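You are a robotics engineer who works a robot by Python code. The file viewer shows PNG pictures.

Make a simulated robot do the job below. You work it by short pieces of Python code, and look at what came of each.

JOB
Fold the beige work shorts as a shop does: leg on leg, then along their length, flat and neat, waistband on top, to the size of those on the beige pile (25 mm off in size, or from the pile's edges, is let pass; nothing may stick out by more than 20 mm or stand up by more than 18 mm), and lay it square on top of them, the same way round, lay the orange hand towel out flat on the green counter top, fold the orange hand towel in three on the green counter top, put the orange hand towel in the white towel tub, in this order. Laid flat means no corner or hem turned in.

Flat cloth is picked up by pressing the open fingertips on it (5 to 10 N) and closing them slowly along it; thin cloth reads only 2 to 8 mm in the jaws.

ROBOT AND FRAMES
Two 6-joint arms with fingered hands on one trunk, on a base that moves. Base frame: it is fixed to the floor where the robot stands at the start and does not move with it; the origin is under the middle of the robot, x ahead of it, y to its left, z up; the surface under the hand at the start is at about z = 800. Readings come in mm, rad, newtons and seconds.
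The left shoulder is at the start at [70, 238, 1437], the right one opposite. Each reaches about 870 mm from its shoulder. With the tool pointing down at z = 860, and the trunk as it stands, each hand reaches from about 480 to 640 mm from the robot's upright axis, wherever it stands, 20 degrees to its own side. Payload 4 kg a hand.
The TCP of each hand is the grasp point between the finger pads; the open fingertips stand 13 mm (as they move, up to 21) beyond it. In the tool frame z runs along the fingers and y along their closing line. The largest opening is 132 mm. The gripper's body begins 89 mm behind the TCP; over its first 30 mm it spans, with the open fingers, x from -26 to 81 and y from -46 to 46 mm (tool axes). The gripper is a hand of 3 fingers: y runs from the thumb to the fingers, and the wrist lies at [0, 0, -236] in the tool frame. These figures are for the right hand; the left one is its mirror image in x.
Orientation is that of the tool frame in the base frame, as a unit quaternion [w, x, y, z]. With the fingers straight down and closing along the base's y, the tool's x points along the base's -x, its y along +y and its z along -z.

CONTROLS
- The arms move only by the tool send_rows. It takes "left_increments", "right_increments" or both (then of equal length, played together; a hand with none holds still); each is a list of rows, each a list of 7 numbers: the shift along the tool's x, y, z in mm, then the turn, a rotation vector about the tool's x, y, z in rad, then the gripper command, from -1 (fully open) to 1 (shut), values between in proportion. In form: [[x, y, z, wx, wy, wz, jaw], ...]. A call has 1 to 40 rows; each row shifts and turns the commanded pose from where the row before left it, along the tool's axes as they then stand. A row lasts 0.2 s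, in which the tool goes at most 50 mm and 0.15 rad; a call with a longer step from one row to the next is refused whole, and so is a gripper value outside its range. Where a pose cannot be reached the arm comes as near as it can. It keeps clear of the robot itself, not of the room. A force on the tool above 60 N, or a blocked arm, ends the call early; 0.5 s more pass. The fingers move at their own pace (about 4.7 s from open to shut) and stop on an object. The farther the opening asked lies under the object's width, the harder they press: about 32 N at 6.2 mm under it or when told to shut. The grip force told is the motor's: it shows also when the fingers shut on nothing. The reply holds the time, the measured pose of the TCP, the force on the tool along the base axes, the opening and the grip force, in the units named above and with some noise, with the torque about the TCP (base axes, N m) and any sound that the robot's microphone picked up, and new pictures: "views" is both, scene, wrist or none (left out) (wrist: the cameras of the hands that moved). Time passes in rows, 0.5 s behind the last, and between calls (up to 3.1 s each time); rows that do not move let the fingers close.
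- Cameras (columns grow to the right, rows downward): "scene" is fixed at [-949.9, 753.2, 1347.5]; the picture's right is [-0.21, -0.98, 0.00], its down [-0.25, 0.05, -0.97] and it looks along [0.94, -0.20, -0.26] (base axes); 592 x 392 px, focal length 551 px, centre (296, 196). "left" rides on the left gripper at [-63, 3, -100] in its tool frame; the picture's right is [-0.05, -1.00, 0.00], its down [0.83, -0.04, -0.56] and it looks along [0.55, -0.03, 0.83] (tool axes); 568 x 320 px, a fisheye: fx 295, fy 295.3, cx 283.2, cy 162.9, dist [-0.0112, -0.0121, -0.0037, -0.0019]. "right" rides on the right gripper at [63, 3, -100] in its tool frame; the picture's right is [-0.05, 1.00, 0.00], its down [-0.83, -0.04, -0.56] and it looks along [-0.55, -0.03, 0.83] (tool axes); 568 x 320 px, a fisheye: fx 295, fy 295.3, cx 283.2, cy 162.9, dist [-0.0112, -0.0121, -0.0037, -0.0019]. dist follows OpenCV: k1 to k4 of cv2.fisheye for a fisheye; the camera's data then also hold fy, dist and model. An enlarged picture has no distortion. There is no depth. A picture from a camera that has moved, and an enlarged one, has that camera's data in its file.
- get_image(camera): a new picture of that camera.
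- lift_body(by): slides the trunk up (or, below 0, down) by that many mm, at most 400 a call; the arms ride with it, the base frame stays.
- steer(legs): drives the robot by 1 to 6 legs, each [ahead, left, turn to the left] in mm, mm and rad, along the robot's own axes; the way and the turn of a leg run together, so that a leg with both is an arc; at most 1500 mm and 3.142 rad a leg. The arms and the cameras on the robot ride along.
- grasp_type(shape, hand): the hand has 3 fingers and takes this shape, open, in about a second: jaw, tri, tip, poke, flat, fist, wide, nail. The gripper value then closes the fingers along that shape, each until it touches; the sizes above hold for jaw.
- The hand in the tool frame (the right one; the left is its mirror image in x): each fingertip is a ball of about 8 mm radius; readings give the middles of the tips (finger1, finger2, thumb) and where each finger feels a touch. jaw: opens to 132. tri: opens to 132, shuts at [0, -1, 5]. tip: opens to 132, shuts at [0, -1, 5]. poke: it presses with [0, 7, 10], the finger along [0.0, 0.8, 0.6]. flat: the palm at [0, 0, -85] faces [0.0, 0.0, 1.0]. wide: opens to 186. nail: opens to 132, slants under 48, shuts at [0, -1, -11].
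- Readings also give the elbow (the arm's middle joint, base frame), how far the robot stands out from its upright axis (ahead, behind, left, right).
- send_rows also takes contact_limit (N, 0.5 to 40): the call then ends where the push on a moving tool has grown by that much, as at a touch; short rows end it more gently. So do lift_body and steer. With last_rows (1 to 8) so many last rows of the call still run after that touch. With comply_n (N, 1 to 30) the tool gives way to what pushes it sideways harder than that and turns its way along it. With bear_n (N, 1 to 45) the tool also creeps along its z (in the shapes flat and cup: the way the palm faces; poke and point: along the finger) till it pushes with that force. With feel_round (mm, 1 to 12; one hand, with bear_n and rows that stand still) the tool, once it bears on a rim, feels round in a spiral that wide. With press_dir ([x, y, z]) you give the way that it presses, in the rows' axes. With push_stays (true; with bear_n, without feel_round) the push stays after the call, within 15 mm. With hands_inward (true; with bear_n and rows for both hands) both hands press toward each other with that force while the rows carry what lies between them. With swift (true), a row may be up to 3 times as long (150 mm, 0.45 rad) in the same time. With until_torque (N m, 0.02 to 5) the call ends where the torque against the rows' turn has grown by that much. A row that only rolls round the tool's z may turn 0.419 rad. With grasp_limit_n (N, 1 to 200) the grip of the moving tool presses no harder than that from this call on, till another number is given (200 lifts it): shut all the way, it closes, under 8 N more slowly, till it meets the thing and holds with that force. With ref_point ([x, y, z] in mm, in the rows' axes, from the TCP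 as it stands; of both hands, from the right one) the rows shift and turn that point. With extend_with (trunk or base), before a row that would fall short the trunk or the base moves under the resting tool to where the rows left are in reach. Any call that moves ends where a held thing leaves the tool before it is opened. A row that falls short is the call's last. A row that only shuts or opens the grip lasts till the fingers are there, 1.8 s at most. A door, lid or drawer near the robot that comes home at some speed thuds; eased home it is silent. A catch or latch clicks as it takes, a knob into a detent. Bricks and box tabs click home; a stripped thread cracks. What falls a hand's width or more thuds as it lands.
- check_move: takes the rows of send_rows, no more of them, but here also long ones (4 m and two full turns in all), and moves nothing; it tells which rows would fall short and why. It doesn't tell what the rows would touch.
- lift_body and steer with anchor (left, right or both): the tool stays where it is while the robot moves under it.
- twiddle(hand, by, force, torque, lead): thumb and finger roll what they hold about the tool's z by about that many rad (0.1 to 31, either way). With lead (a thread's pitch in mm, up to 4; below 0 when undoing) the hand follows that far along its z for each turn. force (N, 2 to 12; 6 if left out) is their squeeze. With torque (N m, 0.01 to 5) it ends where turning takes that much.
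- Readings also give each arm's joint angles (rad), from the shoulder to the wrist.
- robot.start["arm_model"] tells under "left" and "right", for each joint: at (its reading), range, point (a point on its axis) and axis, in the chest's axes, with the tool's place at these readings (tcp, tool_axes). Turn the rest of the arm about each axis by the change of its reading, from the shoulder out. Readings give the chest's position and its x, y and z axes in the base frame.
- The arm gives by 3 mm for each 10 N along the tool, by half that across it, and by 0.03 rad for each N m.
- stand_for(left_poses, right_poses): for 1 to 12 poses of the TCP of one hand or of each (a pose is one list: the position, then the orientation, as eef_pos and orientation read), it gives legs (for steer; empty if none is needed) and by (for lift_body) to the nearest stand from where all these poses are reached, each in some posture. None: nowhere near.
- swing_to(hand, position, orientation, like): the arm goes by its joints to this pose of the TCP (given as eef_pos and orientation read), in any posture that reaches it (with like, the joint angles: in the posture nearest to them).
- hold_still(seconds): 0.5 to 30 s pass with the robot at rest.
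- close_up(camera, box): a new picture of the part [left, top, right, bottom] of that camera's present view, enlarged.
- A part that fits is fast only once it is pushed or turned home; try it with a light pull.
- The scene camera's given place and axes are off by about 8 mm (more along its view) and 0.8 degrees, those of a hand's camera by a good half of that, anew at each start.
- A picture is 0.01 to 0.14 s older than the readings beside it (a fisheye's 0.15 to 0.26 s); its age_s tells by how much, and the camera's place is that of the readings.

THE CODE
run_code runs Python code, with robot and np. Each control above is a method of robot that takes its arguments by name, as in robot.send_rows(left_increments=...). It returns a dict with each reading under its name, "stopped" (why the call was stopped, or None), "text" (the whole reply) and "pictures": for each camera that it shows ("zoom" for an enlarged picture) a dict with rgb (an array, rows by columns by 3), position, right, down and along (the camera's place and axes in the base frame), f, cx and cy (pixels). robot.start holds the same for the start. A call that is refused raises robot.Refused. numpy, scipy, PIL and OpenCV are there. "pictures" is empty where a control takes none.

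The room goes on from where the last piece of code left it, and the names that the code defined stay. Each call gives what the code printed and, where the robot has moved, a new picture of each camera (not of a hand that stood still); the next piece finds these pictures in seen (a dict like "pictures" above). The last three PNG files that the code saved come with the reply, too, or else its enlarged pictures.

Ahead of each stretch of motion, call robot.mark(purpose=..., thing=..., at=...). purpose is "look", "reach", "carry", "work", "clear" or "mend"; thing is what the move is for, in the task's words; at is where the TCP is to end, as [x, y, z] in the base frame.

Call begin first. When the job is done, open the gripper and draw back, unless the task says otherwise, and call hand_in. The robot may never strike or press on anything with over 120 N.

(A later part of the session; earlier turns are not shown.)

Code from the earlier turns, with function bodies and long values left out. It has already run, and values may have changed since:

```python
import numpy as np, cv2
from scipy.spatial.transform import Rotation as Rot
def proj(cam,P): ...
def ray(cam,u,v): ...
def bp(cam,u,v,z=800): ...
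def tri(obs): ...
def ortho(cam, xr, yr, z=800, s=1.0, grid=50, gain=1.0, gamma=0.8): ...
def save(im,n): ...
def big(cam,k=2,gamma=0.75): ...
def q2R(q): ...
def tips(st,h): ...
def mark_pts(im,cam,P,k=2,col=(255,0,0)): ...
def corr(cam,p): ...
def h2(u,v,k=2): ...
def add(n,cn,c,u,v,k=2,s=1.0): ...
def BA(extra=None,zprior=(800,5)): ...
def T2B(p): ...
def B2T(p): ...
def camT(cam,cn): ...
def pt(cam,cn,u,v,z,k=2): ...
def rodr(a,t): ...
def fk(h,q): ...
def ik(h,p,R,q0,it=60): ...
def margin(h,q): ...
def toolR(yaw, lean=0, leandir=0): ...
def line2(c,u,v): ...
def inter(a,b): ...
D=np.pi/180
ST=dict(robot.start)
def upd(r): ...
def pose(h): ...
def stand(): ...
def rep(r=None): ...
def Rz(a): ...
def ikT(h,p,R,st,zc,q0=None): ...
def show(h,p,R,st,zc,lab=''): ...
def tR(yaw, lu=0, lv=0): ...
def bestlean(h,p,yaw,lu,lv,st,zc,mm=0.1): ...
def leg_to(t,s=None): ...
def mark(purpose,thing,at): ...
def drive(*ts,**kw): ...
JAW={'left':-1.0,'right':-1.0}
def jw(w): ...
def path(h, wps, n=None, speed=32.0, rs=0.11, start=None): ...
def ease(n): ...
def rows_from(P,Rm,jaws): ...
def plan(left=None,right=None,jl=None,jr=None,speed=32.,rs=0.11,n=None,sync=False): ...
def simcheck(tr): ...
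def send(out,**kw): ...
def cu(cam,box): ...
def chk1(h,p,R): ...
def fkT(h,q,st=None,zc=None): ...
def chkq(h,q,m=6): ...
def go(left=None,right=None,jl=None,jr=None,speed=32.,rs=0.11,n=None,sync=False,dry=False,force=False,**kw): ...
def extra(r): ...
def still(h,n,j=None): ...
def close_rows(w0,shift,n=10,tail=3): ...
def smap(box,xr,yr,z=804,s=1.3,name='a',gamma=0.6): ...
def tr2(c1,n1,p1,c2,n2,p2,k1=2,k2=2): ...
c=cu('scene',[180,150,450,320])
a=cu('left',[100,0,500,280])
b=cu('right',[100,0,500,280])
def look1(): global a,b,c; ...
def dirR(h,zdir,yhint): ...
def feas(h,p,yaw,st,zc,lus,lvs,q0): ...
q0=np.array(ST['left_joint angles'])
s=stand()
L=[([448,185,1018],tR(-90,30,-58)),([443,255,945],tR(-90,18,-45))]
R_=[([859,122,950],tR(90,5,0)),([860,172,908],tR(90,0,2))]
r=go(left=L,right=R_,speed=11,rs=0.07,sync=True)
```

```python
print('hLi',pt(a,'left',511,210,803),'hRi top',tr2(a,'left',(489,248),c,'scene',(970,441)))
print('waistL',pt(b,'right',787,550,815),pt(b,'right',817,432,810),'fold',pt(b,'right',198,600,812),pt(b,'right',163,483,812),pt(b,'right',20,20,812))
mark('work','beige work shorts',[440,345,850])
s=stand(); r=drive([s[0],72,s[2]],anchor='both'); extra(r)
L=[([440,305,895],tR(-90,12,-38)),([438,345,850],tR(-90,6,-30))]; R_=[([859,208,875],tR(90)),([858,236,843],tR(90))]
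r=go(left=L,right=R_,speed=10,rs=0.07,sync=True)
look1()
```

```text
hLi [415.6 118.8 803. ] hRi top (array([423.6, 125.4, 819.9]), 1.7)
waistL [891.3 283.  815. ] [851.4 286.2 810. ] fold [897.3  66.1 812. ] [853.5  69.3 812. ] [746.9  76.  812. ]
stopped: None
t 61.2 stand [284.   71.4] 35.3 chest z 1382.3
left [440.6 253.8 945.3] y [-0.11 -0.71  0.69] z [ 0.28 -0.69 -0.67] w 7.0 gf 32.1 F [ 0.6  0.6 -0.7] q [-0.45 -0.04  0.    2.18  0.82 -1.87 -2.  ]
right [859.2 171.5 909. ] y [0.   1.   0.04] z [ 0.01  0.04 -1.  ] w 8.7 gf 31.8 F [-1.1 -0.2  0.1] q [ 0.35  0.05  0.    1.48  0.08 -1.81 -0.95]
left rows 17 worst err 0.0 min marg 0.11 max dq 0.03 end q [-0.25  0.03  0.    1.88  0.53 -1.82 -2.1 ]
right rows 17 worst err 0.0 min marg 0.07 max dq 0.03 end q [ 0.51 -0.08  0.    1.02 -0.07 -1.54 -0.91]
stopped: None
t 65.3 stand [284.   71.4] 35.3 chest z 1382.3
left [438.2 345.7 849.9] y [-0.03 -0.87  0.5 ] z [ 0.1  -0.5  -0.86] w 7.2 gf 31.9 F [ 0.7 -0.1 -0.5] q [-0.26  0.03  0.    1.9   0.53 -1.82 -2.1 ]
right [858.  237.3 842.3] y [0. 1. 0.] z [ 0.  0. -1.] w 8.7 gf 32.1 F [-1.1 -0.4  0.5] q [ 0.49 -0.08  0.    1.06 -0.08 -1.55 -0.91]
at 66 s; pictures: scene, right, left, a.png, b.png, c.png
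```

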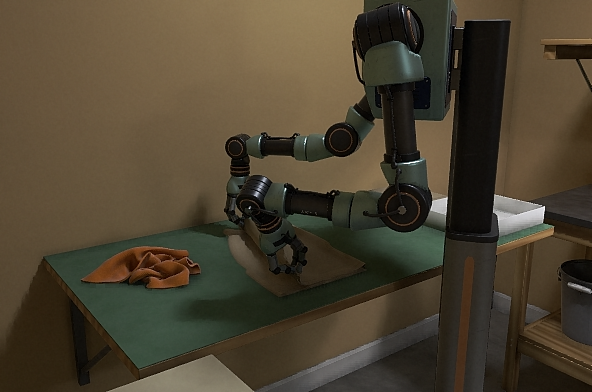

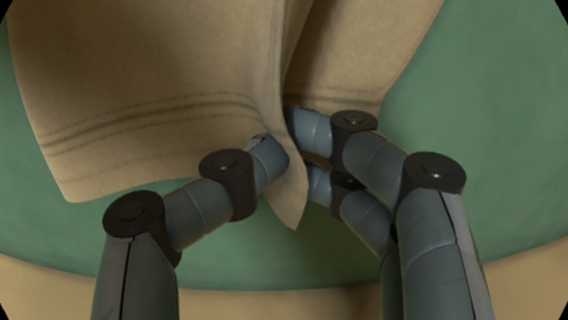

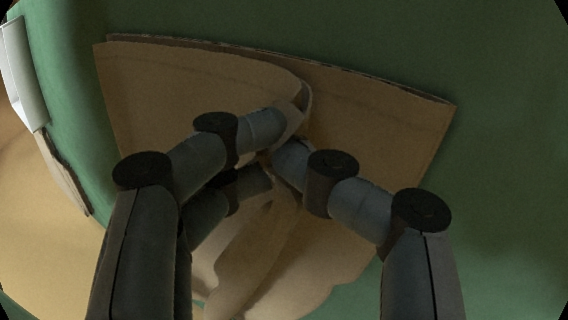

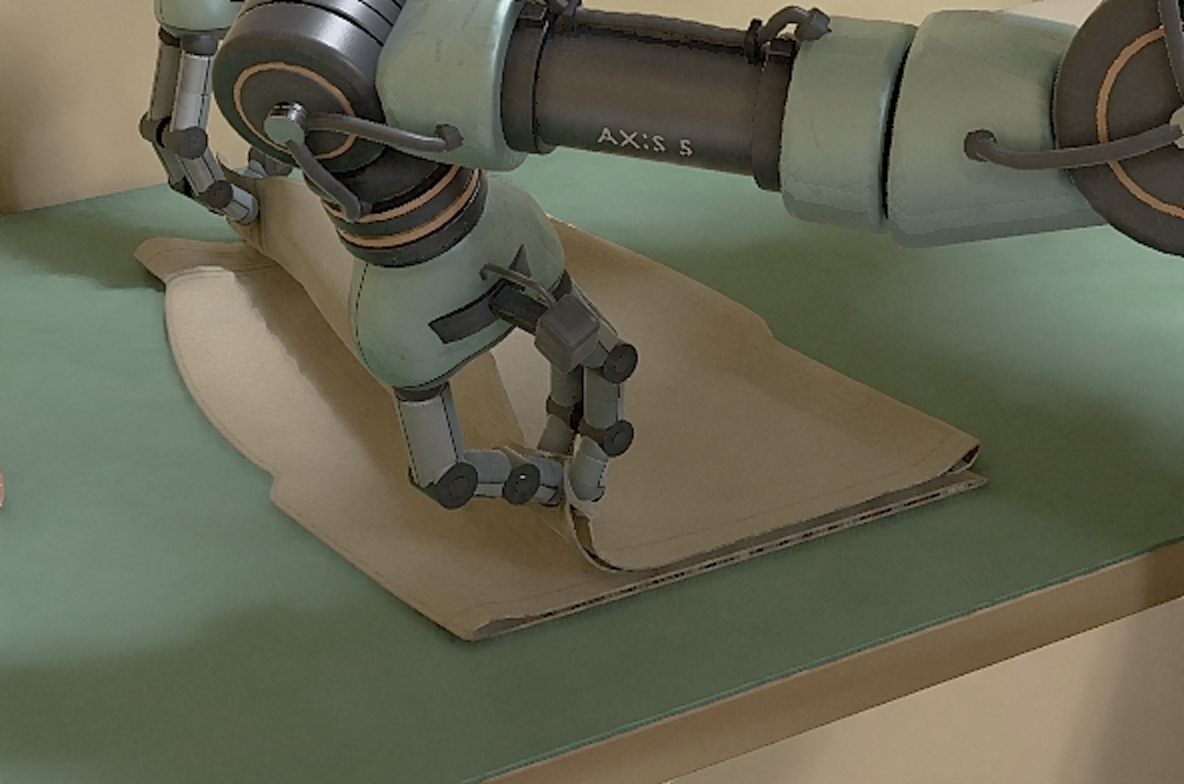

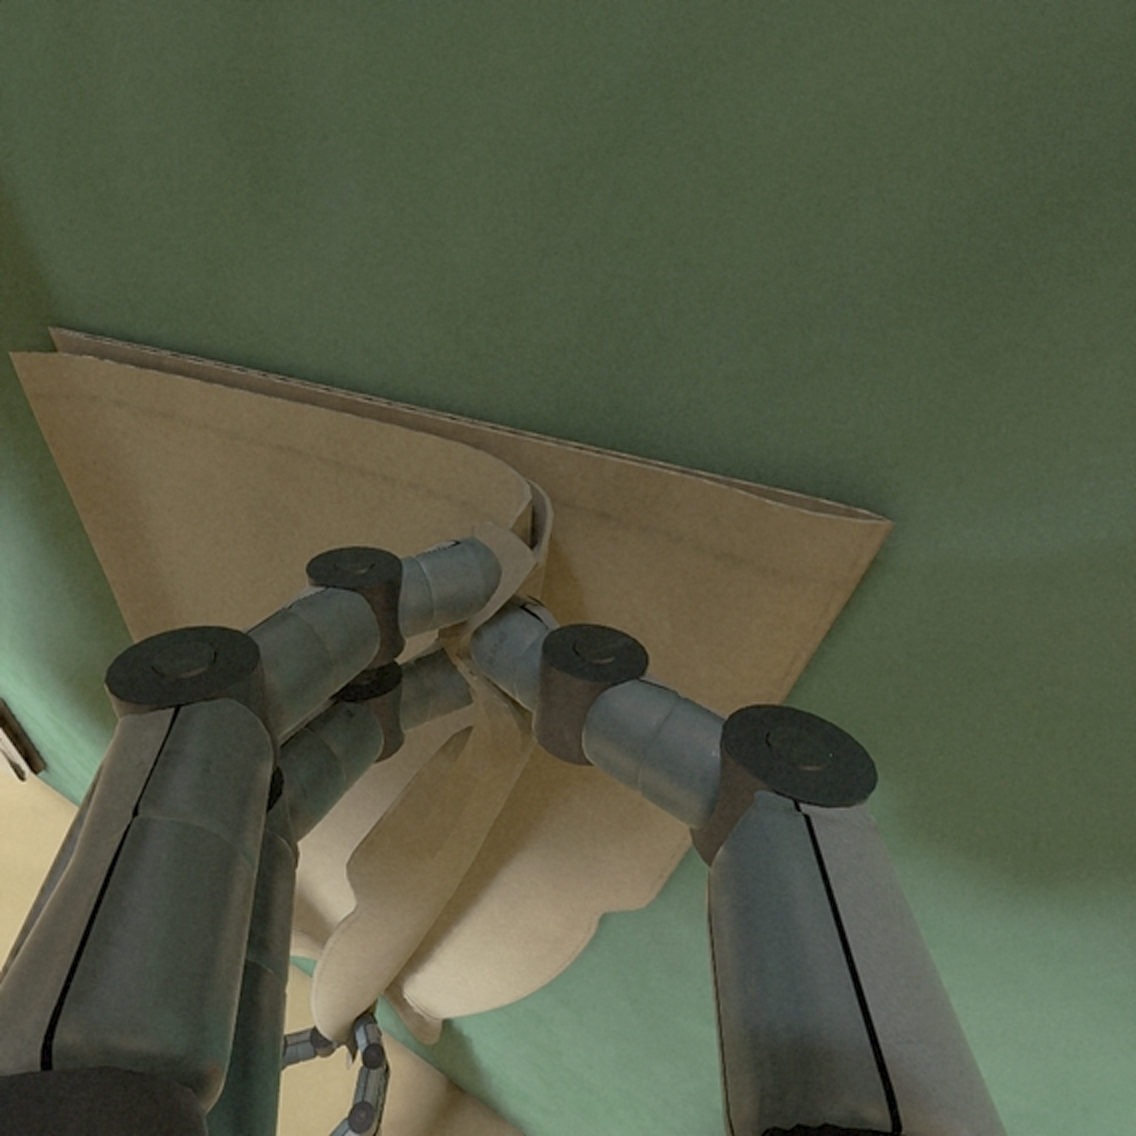

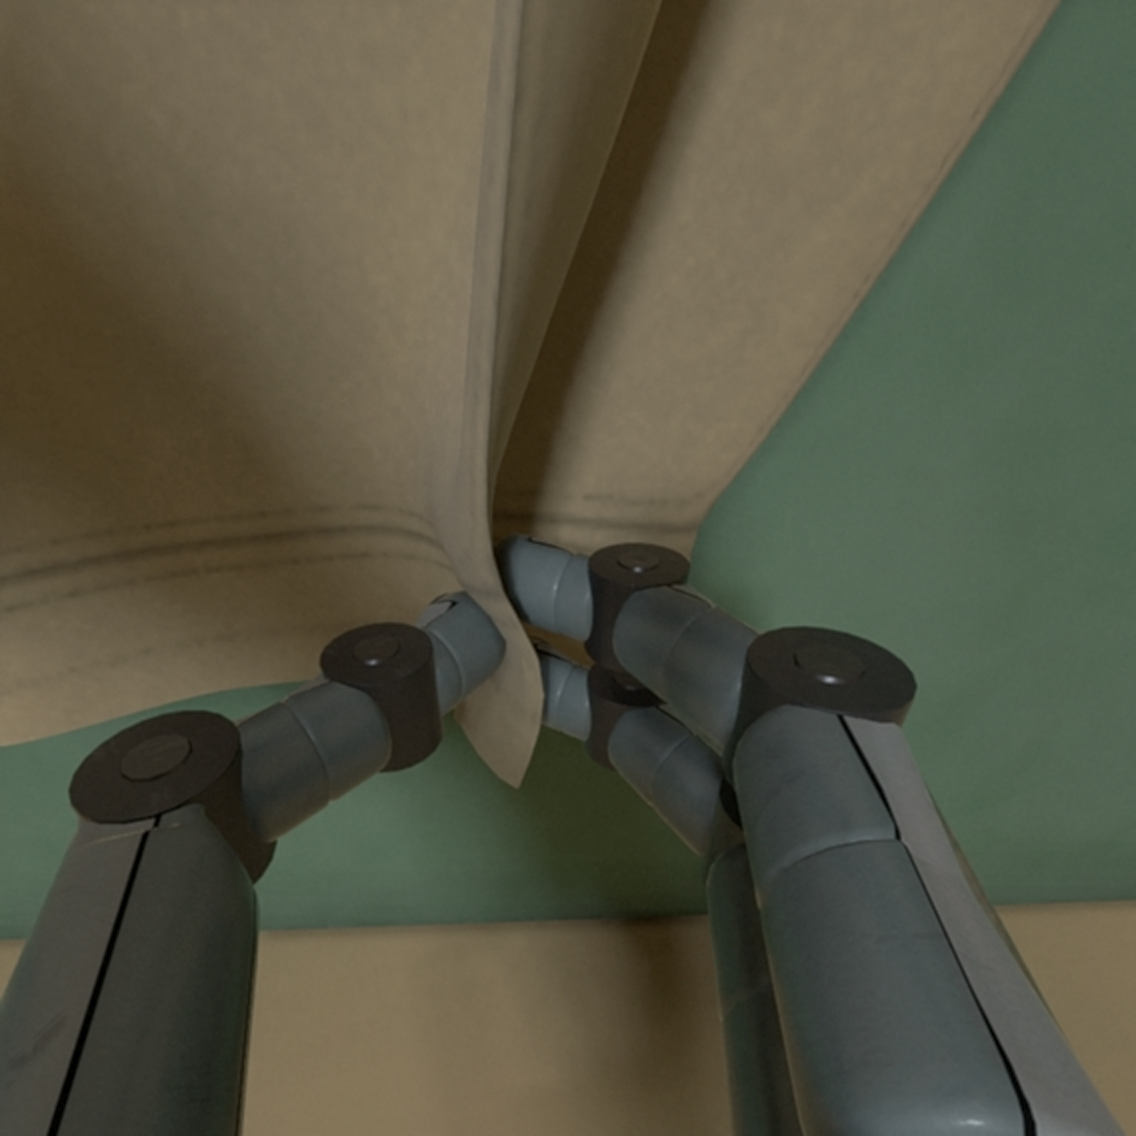

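```python
Rf=seen['right']
print('fold',pt(Rf,'right',66,200,814,1),pt(Rf,'right',42,148,814,1),pt(Rf,'right',12,40,814,1),'waistL',pt(b,'right',700,522,810))
print('hLo',pt(a,'left',893,521,805),'hLi',pt(a,'left',49,327,803),'top',pt(a,'left',10,352,818),'crotch',pt(c,'scene',762,320,812))
d=cu('right',[0,60,300,260]); save(big(d,2,0.8),'a')
```

```text
fold [904.9  76.4 814. ] [860.1  77.3 814. ] [783.1  79.1 814. ] waistL [849.2 287.8 810. ]
hLo [415.3 404.  805. ] hLi [415.5 117.6 803. ] top [422.  113.7 818. ] crotch [616.1  84.3 812. ]
at 66 s; pictures: a.png
```

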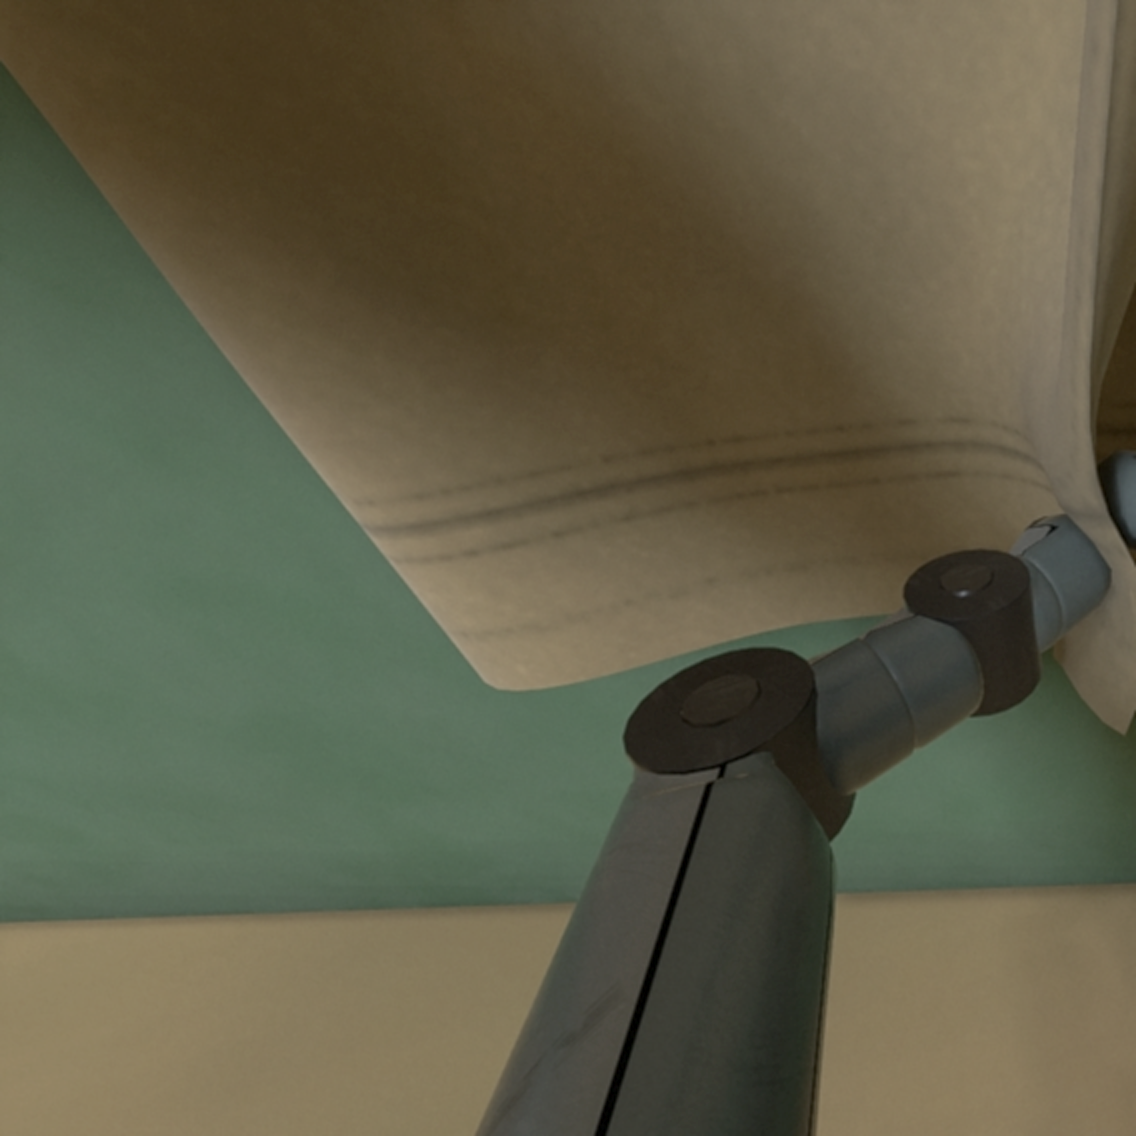

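```python
mark('work','beige work shorts',[436,378,829])
r=go(left=[([436,377,829],tR(-90,4,-28))],right=[([857,261,832],tR(90,0,2))],speed=8,sync=True)
Rf=robot.get_image(camera='right')['pictures']['right']; a=cu('left',[60,0,500,280]); b=cu('right',[0,20,460,300])
save(big(a,2,0.7),'a'); save(big(b,2,0.8),'b')
```

```text
left rows 6 worst err 0.0 min marg 0.18 max dq 0.03 end q [-0.19  0.09  0.    1.77  0.54 -1.79 -2.12]
right rows 6 worst err 0.0 min marg 0.05 max dq 0.03 end q [ 0.56 -0.1   0.    0.9  -0.06 -1.45 -0.89]
stopped: None
t 67.7 stand [284.   71.4] 35.3 chest z 1382.3
left [436.2 377.  829.4] y [-0.01 -0.88  0.47] z [ 0.07 -0.47 -0.88] w 7.0 gf 32.4 F [ 1.2 -0.1 -0.4] q [-0.2   0.09  0.    1.79  0.54 -1.79 -2.11]
right [856.3 260.7 833. ] y [0.   1.   0.03] z [-0.    0.03 -1.  ] w 8.7 gf 32.5 F [-0.8 -0.2  0.6] q [ 0.54 -0.1   0.    0.95 -0.06 -1.47 -0.9 ]
at 68 s; pictures: scene, right, left, a.png, b.png
```

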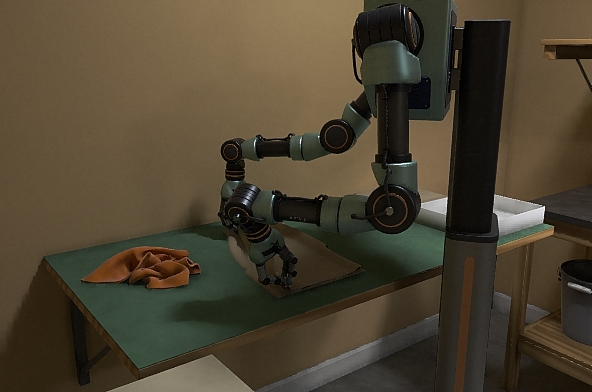

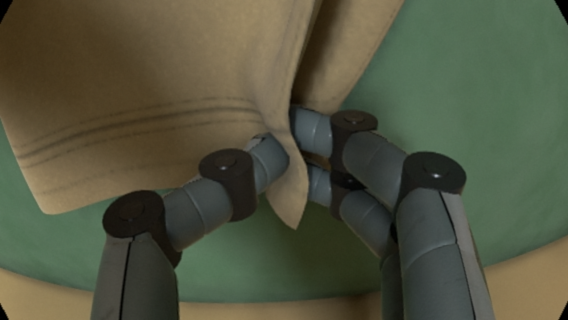

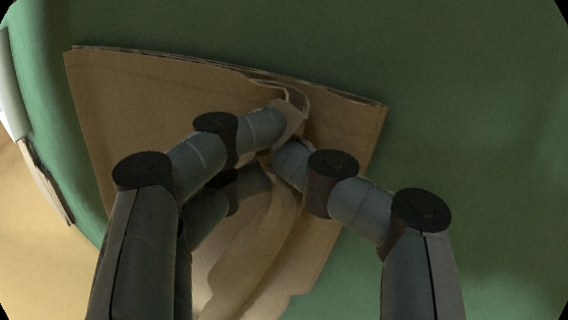

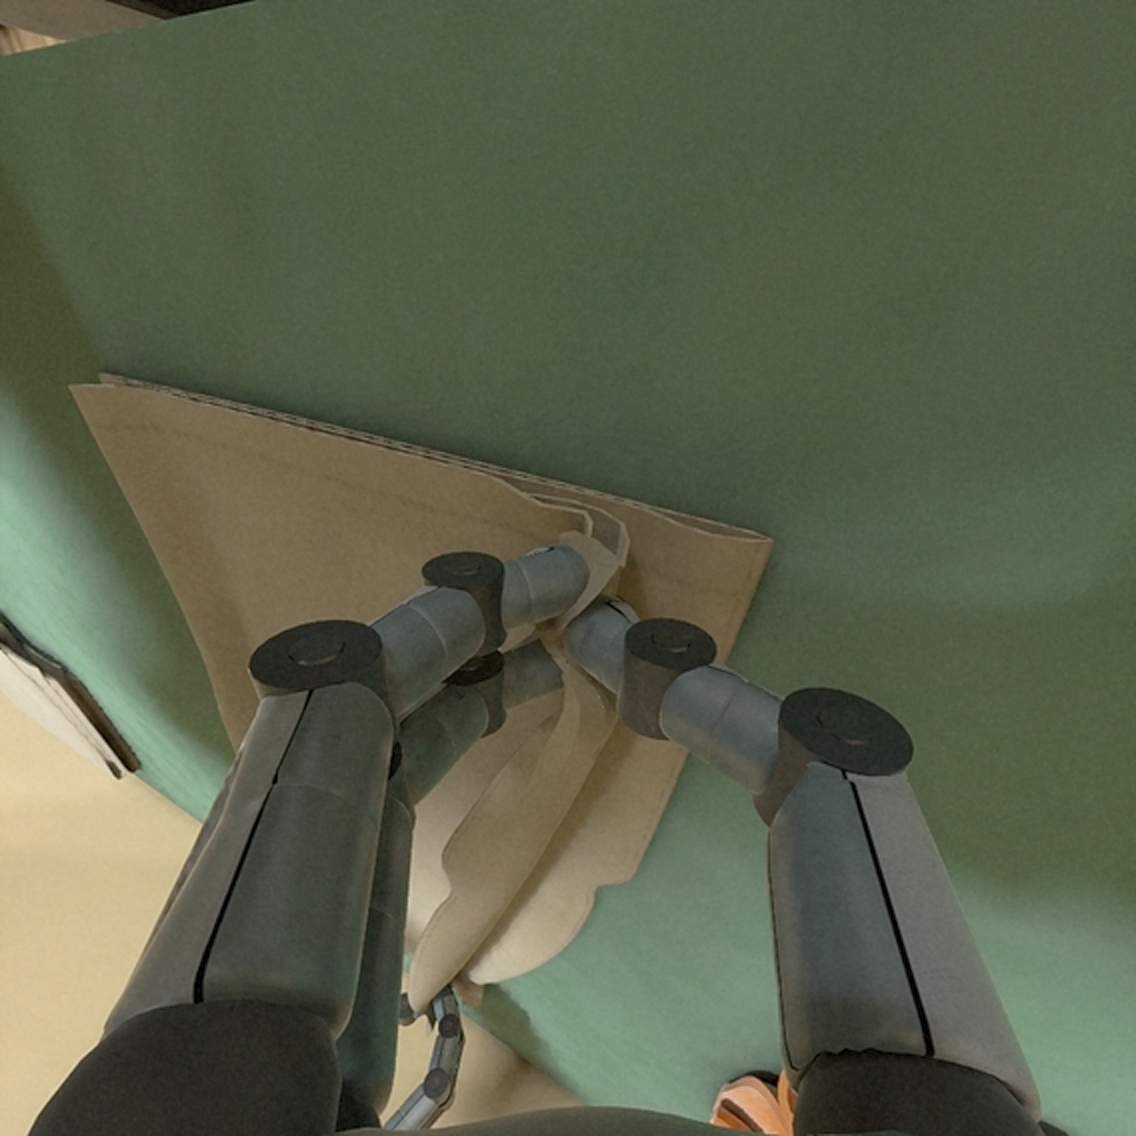

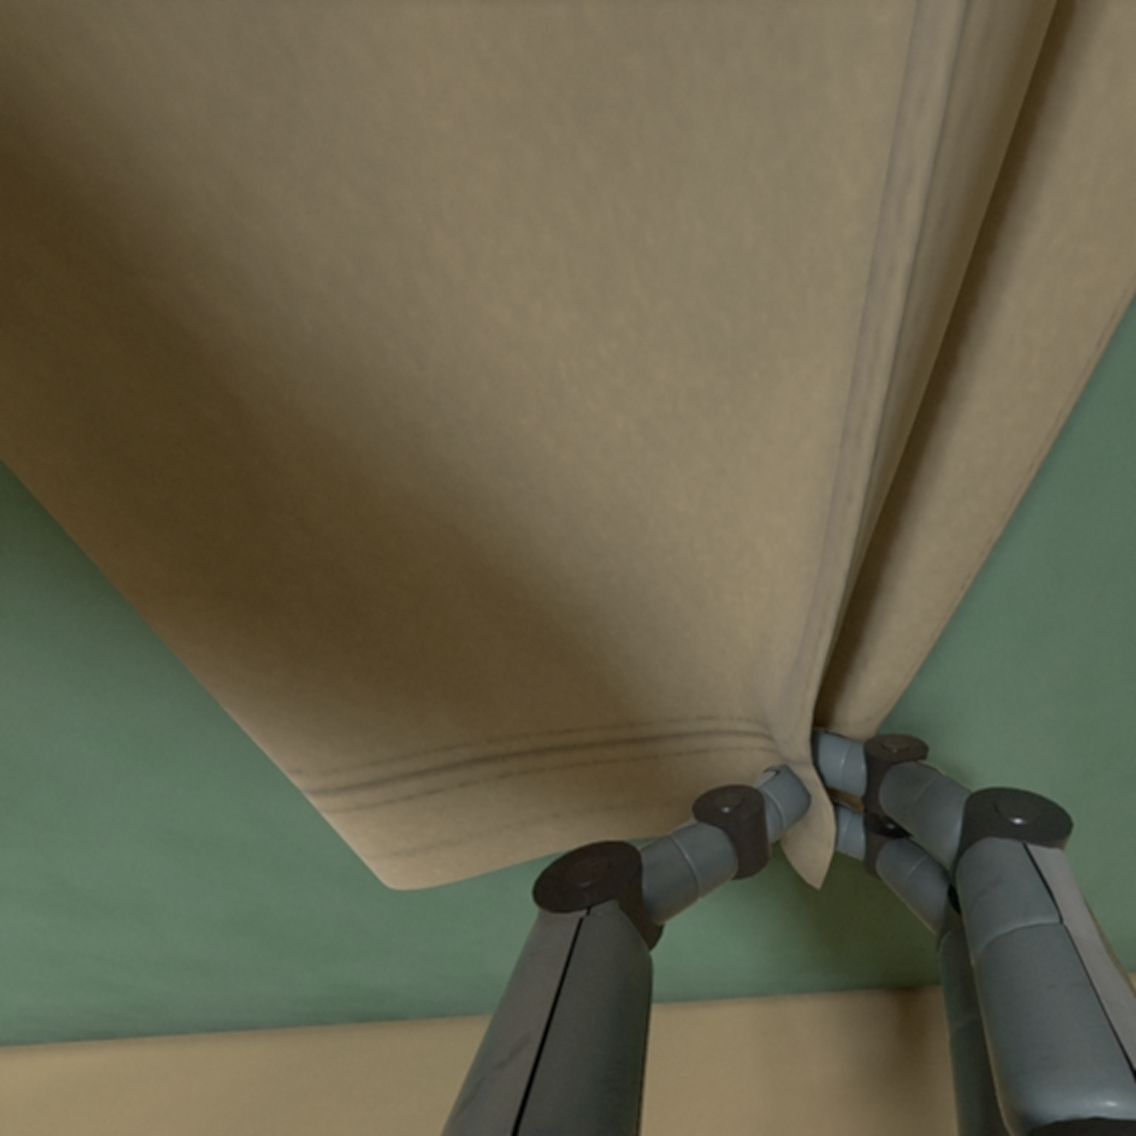

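```python
print('fold',pt(b,'right',390,885,816),pt(b,'right',303,792,816),pt(b,'right',0,460,814))
def seq(keys,h):
    # keys: list of (pos,R,width,nrows): piecewise-linear poses with jaw ramps
    p,R=pose(h); P=[p];Rm=[R];J=[]; w0=(1-JAW[h])*66
    for pk,Rk,w,n in keys:
        pk=P[-1] if pk is None else np.array(pk,float); Rk=Rm[-1] if Rk is None else Rk; pa_,Ra=P[-1],Rm[-1]
        rv=Rot.from_matrix(Ra.T@Rk).as_rotvec()
        for i in range(1,n+1):
            P.append(pa_+(pk-pa_)*i/n); Rm.append(Ra@Rot.from_rotvec(rv*i/n).as_matrix()); J.append(jw(w0+(w-w0)*i/n))
        w0=w
    return rows_from(P,Rm,J)
def run(out,**kw):
    c=robot.check_move(**{h+'_increments':v[:40] for h,v in out.items()})
    if 'fall short' in c['text']: print(c['text'][:700]); raise RuntimeError('not reachable')
    r=send(out,**kw); rep(r); extra(r); return r
mark('clear','beige work shorts',[440,420,930])
L=seq([(None,None,12,2),([436,391,840],tR(-90,4,-22),40,6),([437,412,855],tR(-90,4,-15),46,3),([445,420,885],tR(-90,4,-8),46,2),([455,420,925],tR(-90,8,0),46,2)],'left')
R_=seq([(None,None,12,2),([857,275,837],tR(90,0,5),40,6),([857,296,850],tR(90,0,10),46,3),([855,296,885],tR(90,0,10),46,2),([850,280,925],tR(90,0,6),46,2)],'right')
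r=run({'left':L,'right':R_})
look1()
```

```text
fold [898.4  90.3 816. ] [853.2  90.2 816. ] [767.   88.7 814. ]
left hand would fall short: row 15 (row 15: the arm would meet the robot's body; short by 10.0 mm and 0.035 rad; the last pose is in reach with the trunk moved by 100.0 mm; with extend_with the robot looks for a place from which the rows are in reach)
left fingertips at the last pose, as now bent (base frame): [[230.0, 560.0, 920.0], [252.0, 569.0, 922.0], [236.0, 575.0, 924.0]]
right fingertips at the last pose, as now bent (base frame): [[641.0, 612.0, 922.0], [662.0, 622.0, 922.0], [657.0, 606.0, 924.0]]
Traceback (most recent call last):
  File "code41", line 20, in <module>
    r=run({'left':L,'right':R_})
  File "code41", line 15, in run
    if 'fall short' in c['text']: print(c['text'][:700]); raise RuntimeError('not reachable')
                                                          ^^^^^^^^^^^^^^^^^^^^^^^^^^^^^^^^^^^
RuntimeError: not reachable
at 68 s; pictures: scene
```

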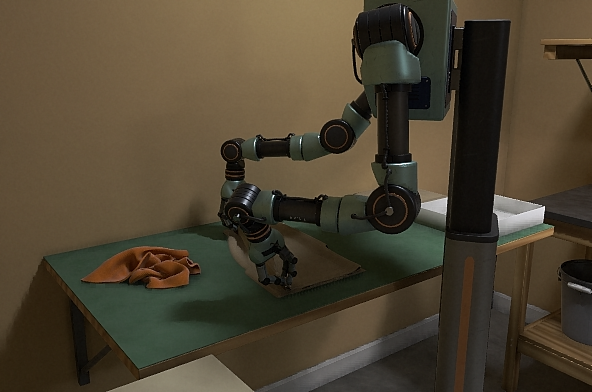

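```python
mark('clear','beige work shorts',[450,430,925])
L=seq([(None,None,12,2),([436,391,840],tR(-90,4,-24),40,6),([437,412,855],tR(-90,4,-20),46,3),([442,425,885],tR(-90,6,-18),46,2),([450,430,925],tR(-90,10,-16),46,2)],'left')
r=run({'left':L,'right':R_})
look1()
```

```text
stopped: None
t 71.8 stand [283.9  71.4] 35.3 chest z 1382.3
left [449.3 430.6 924.6] y [-0.02 -0.96  0.27] z [ 0.17 -0.27 -0.95] w 44.4 gf 0.2 F [ 0.1  0.4 -0.3] q [-0.19  0.2   0.    2.12  0.55 -1.89 -1.96]
right [850.3 280.  924.9] y [0.   0.99 0.11] z [-0.    0.11 -0.99] w 45.2 gf 0.1 F [ 0.2 -0.3  0.4] q [ 0.52 -0.14  0.    1.27 -0.03 -1.72 -0.9 ]
at 72 s; pictures: scene, right, left, a.png, b.png, c.png
```

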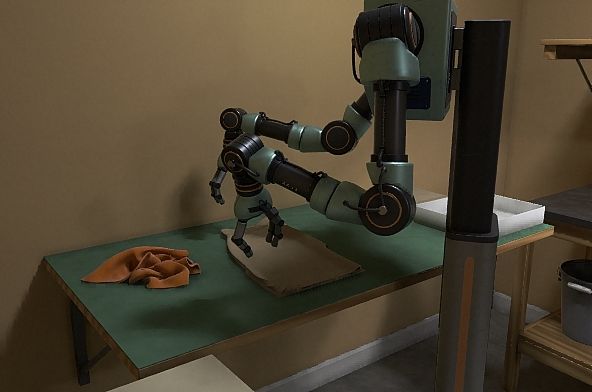

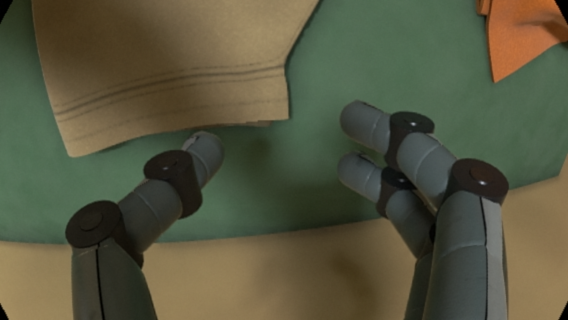

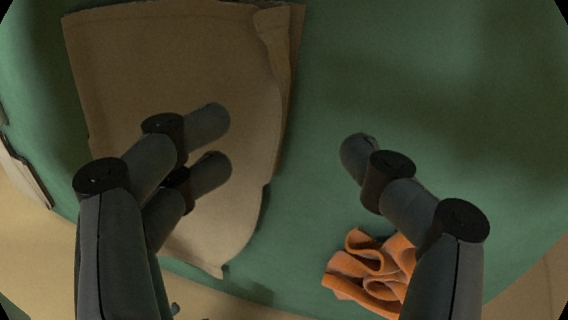

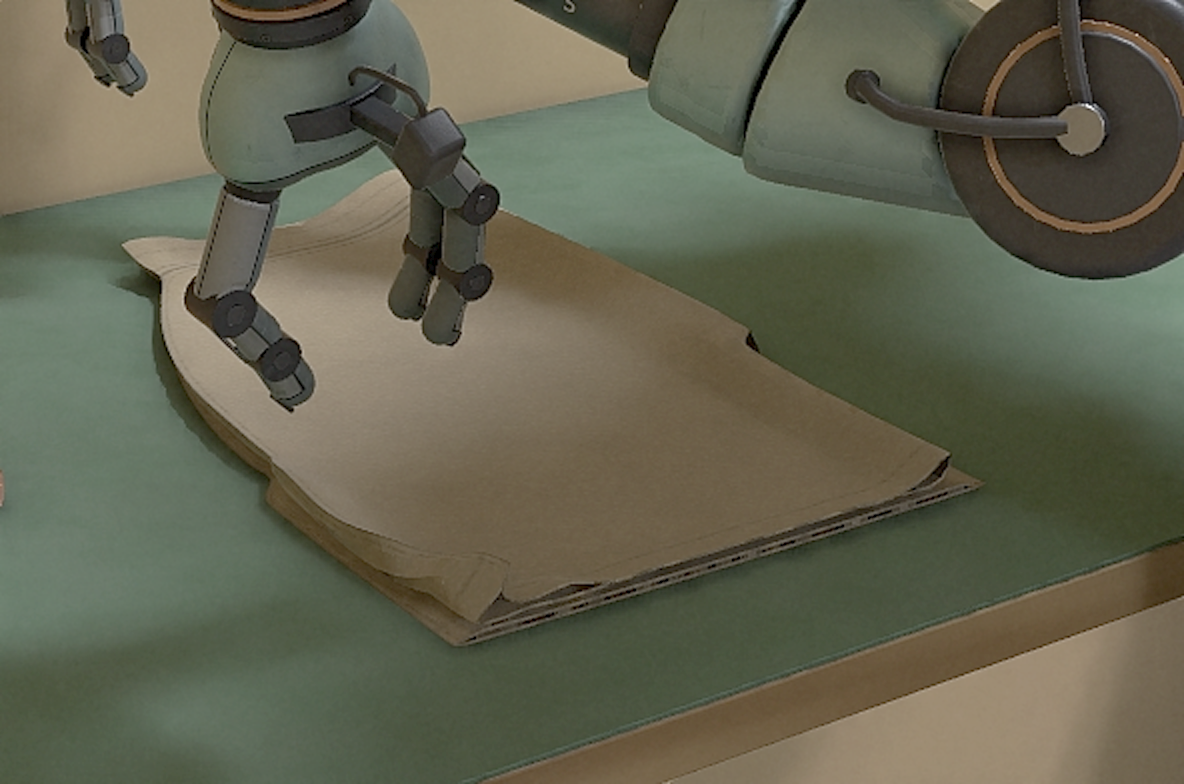

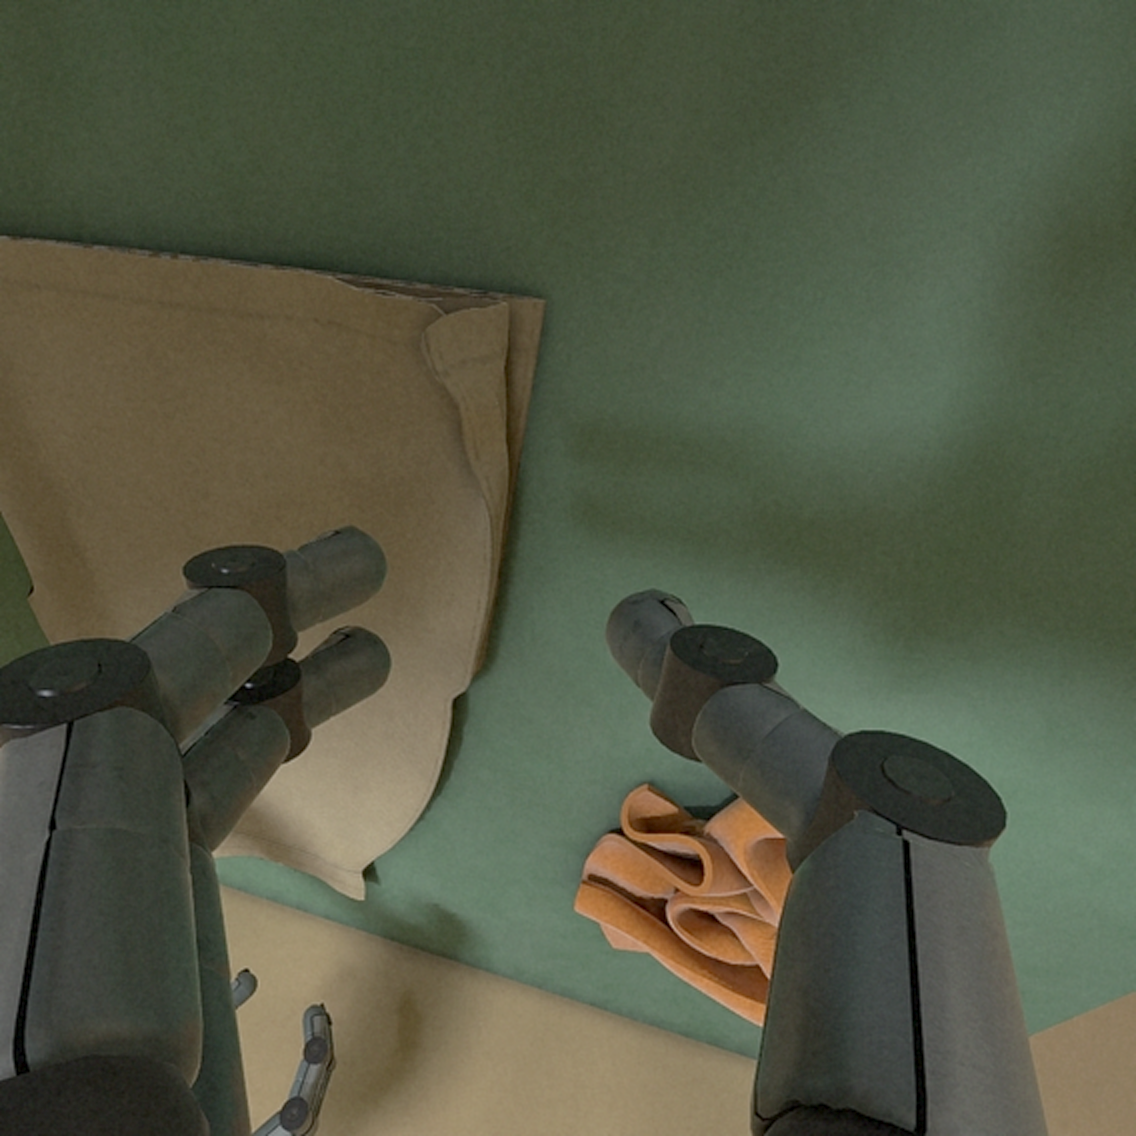

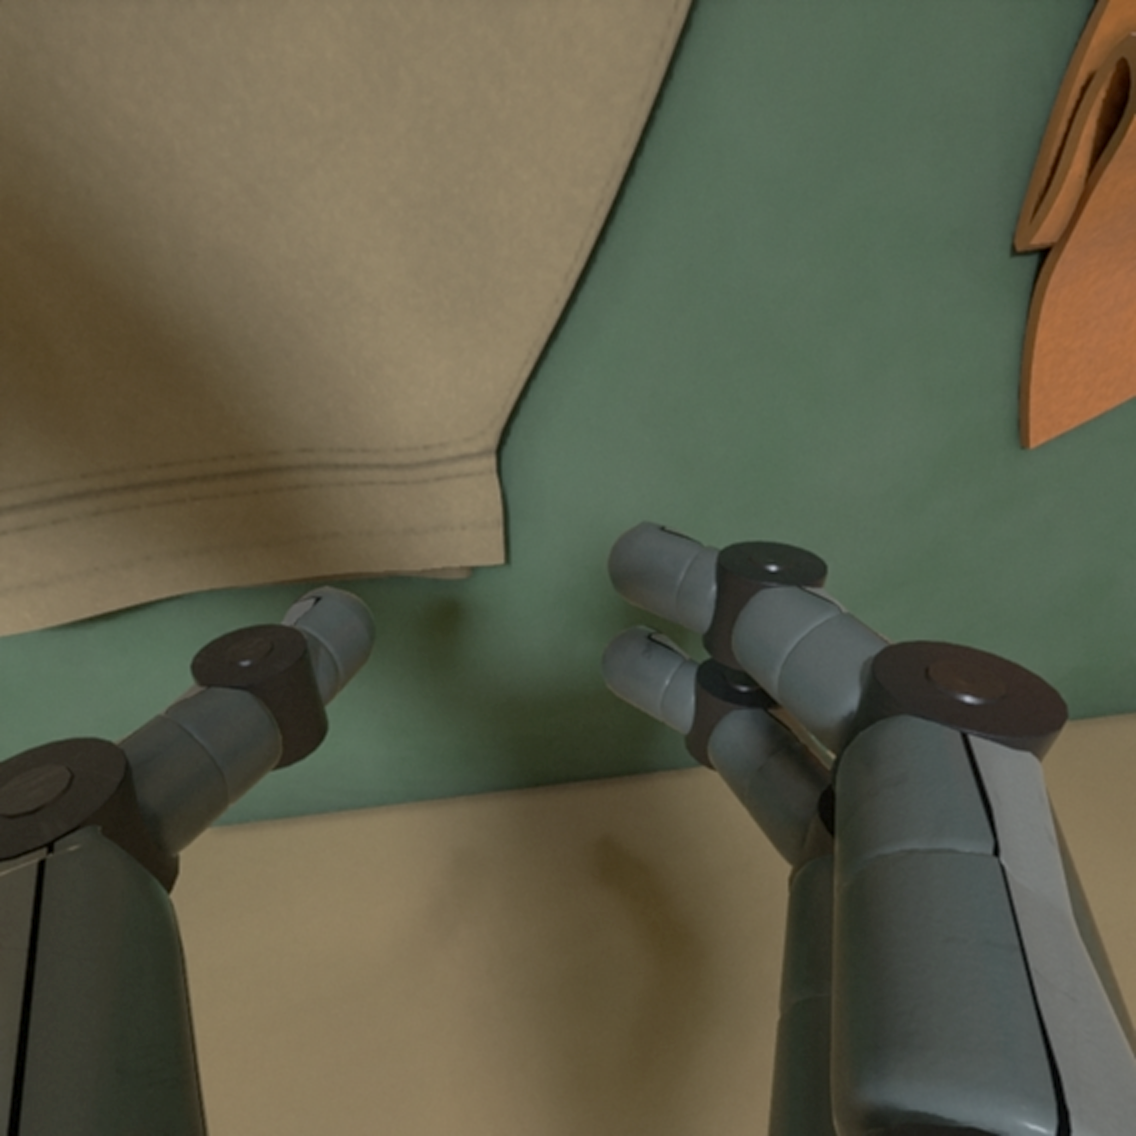

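```python
d=cu('left',[200,0,340,140]); save(big(d,2,0.6),'a')
e=cu('scene',[245,255,325,308]); save(big(e,2,0.5),'b')
f=cu('left',[30,0,360,290])
m1=ortho(camT(f,'left'),(380,930),(40,460),z=812,s=1.6,gamma=0.7)
g=cu('right',[0,0,340,200]); m2=ortho(camT(g,'right'),(380,930),(40,460),z=812,s=1.6,gamma=0.8)
save(np.hstack([m1,m2]),'c')
```

```text
at 72 s; pictures: a.png, b.png, c.png
```

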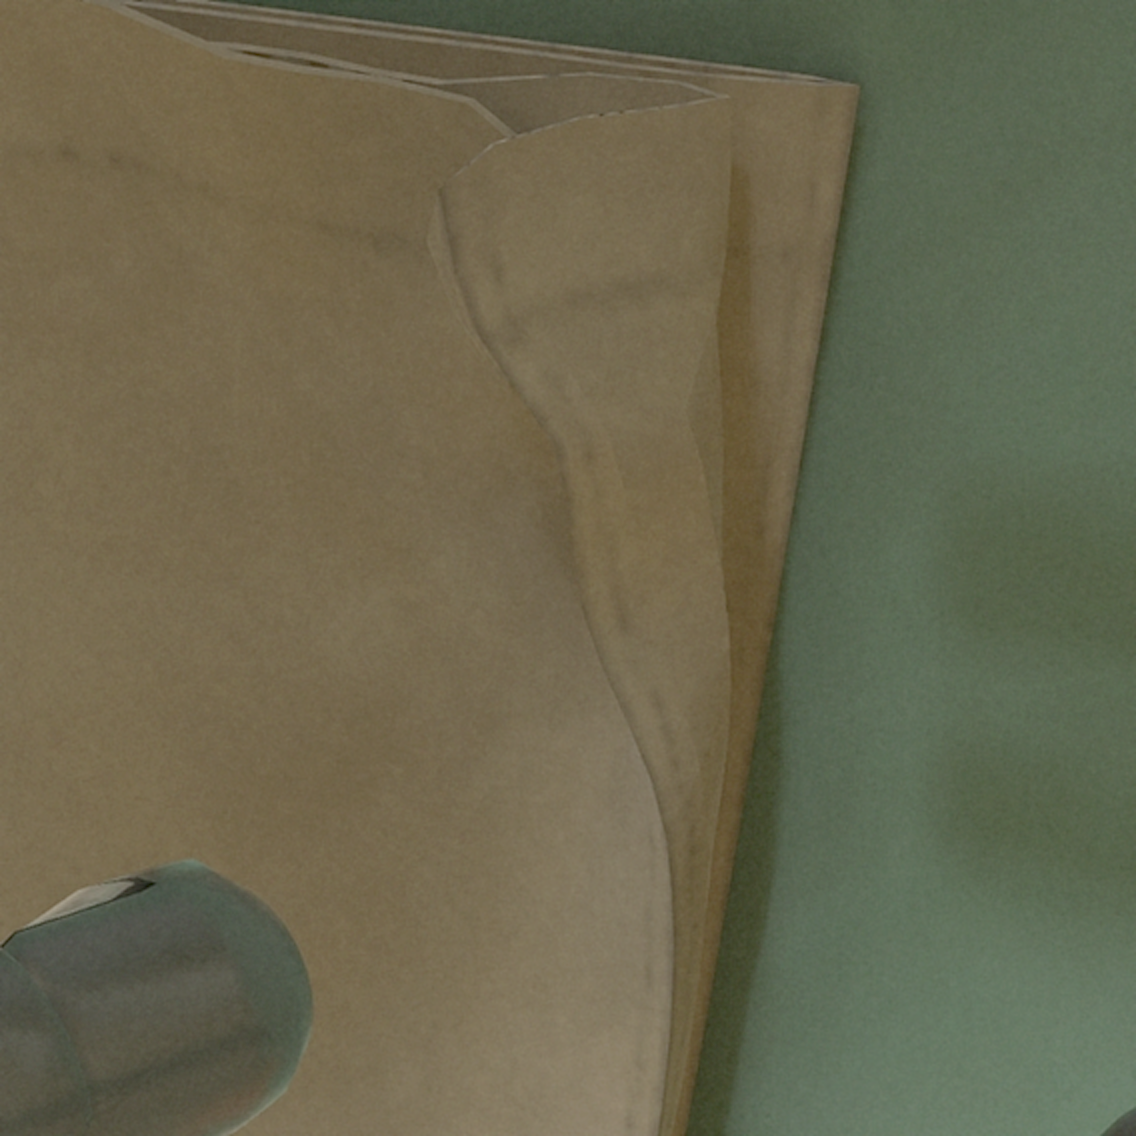

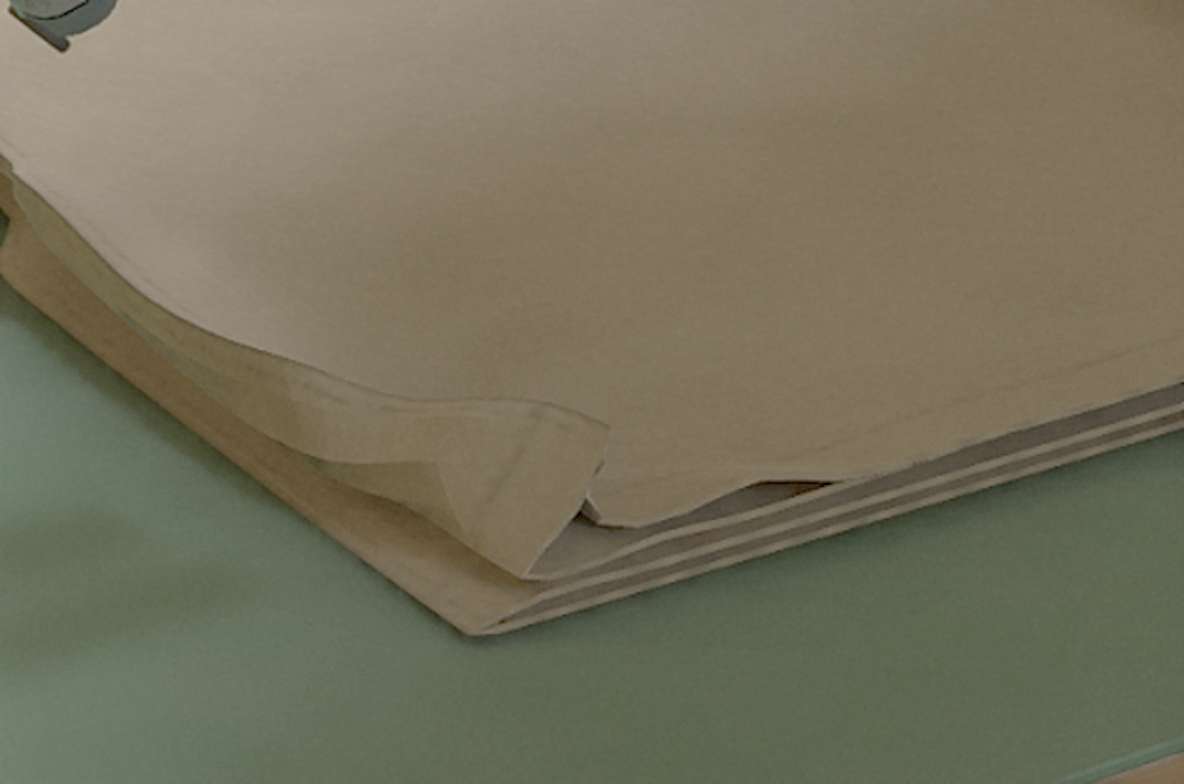

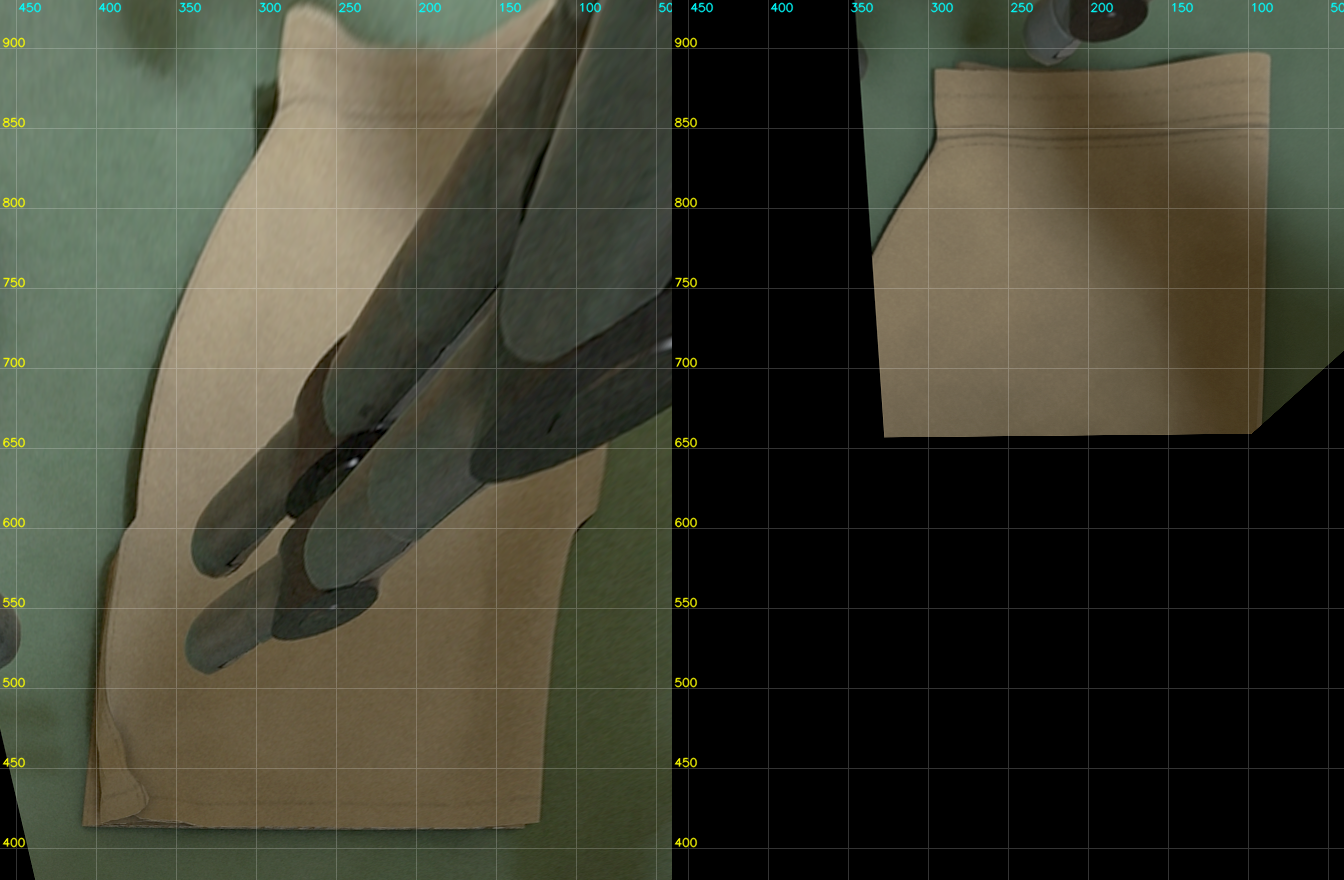

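```python
print('flap tip',tr2(d,'left',(440,195),e,'scene',(608,428)),'hem pt',tr2(d,'left',(728,96),e,'scene',(527,574)),'low corner',tr2(d,'left',(858,85),e,'scene',(470,632)))
print('ridge',tr2(d,'left',(562,450),e,'scene',(400,398)))
print('top hem',tr2(d,'left',(470,98),e,'scene',(600,524)))
h_=cu('scene',[210,195,310,261]); save(big(h_,2,0.55),'a'); save(big(g,2,0.8),'b')
```

```text
flap tip (array([423.7, 375.7, 825.8]), 1.3) hem pt (array([417.2, 396.9, 808.7]), 0.6) low corner (array([416.9, 407.8, 801.9]), 0.9)
ridge (array([447.1, 392.6, 827.6]), 7.0)
top hem (array([420.6, 376. , 811.3]), 4.2)
at 72 s; pictures: a.png, b.png
```

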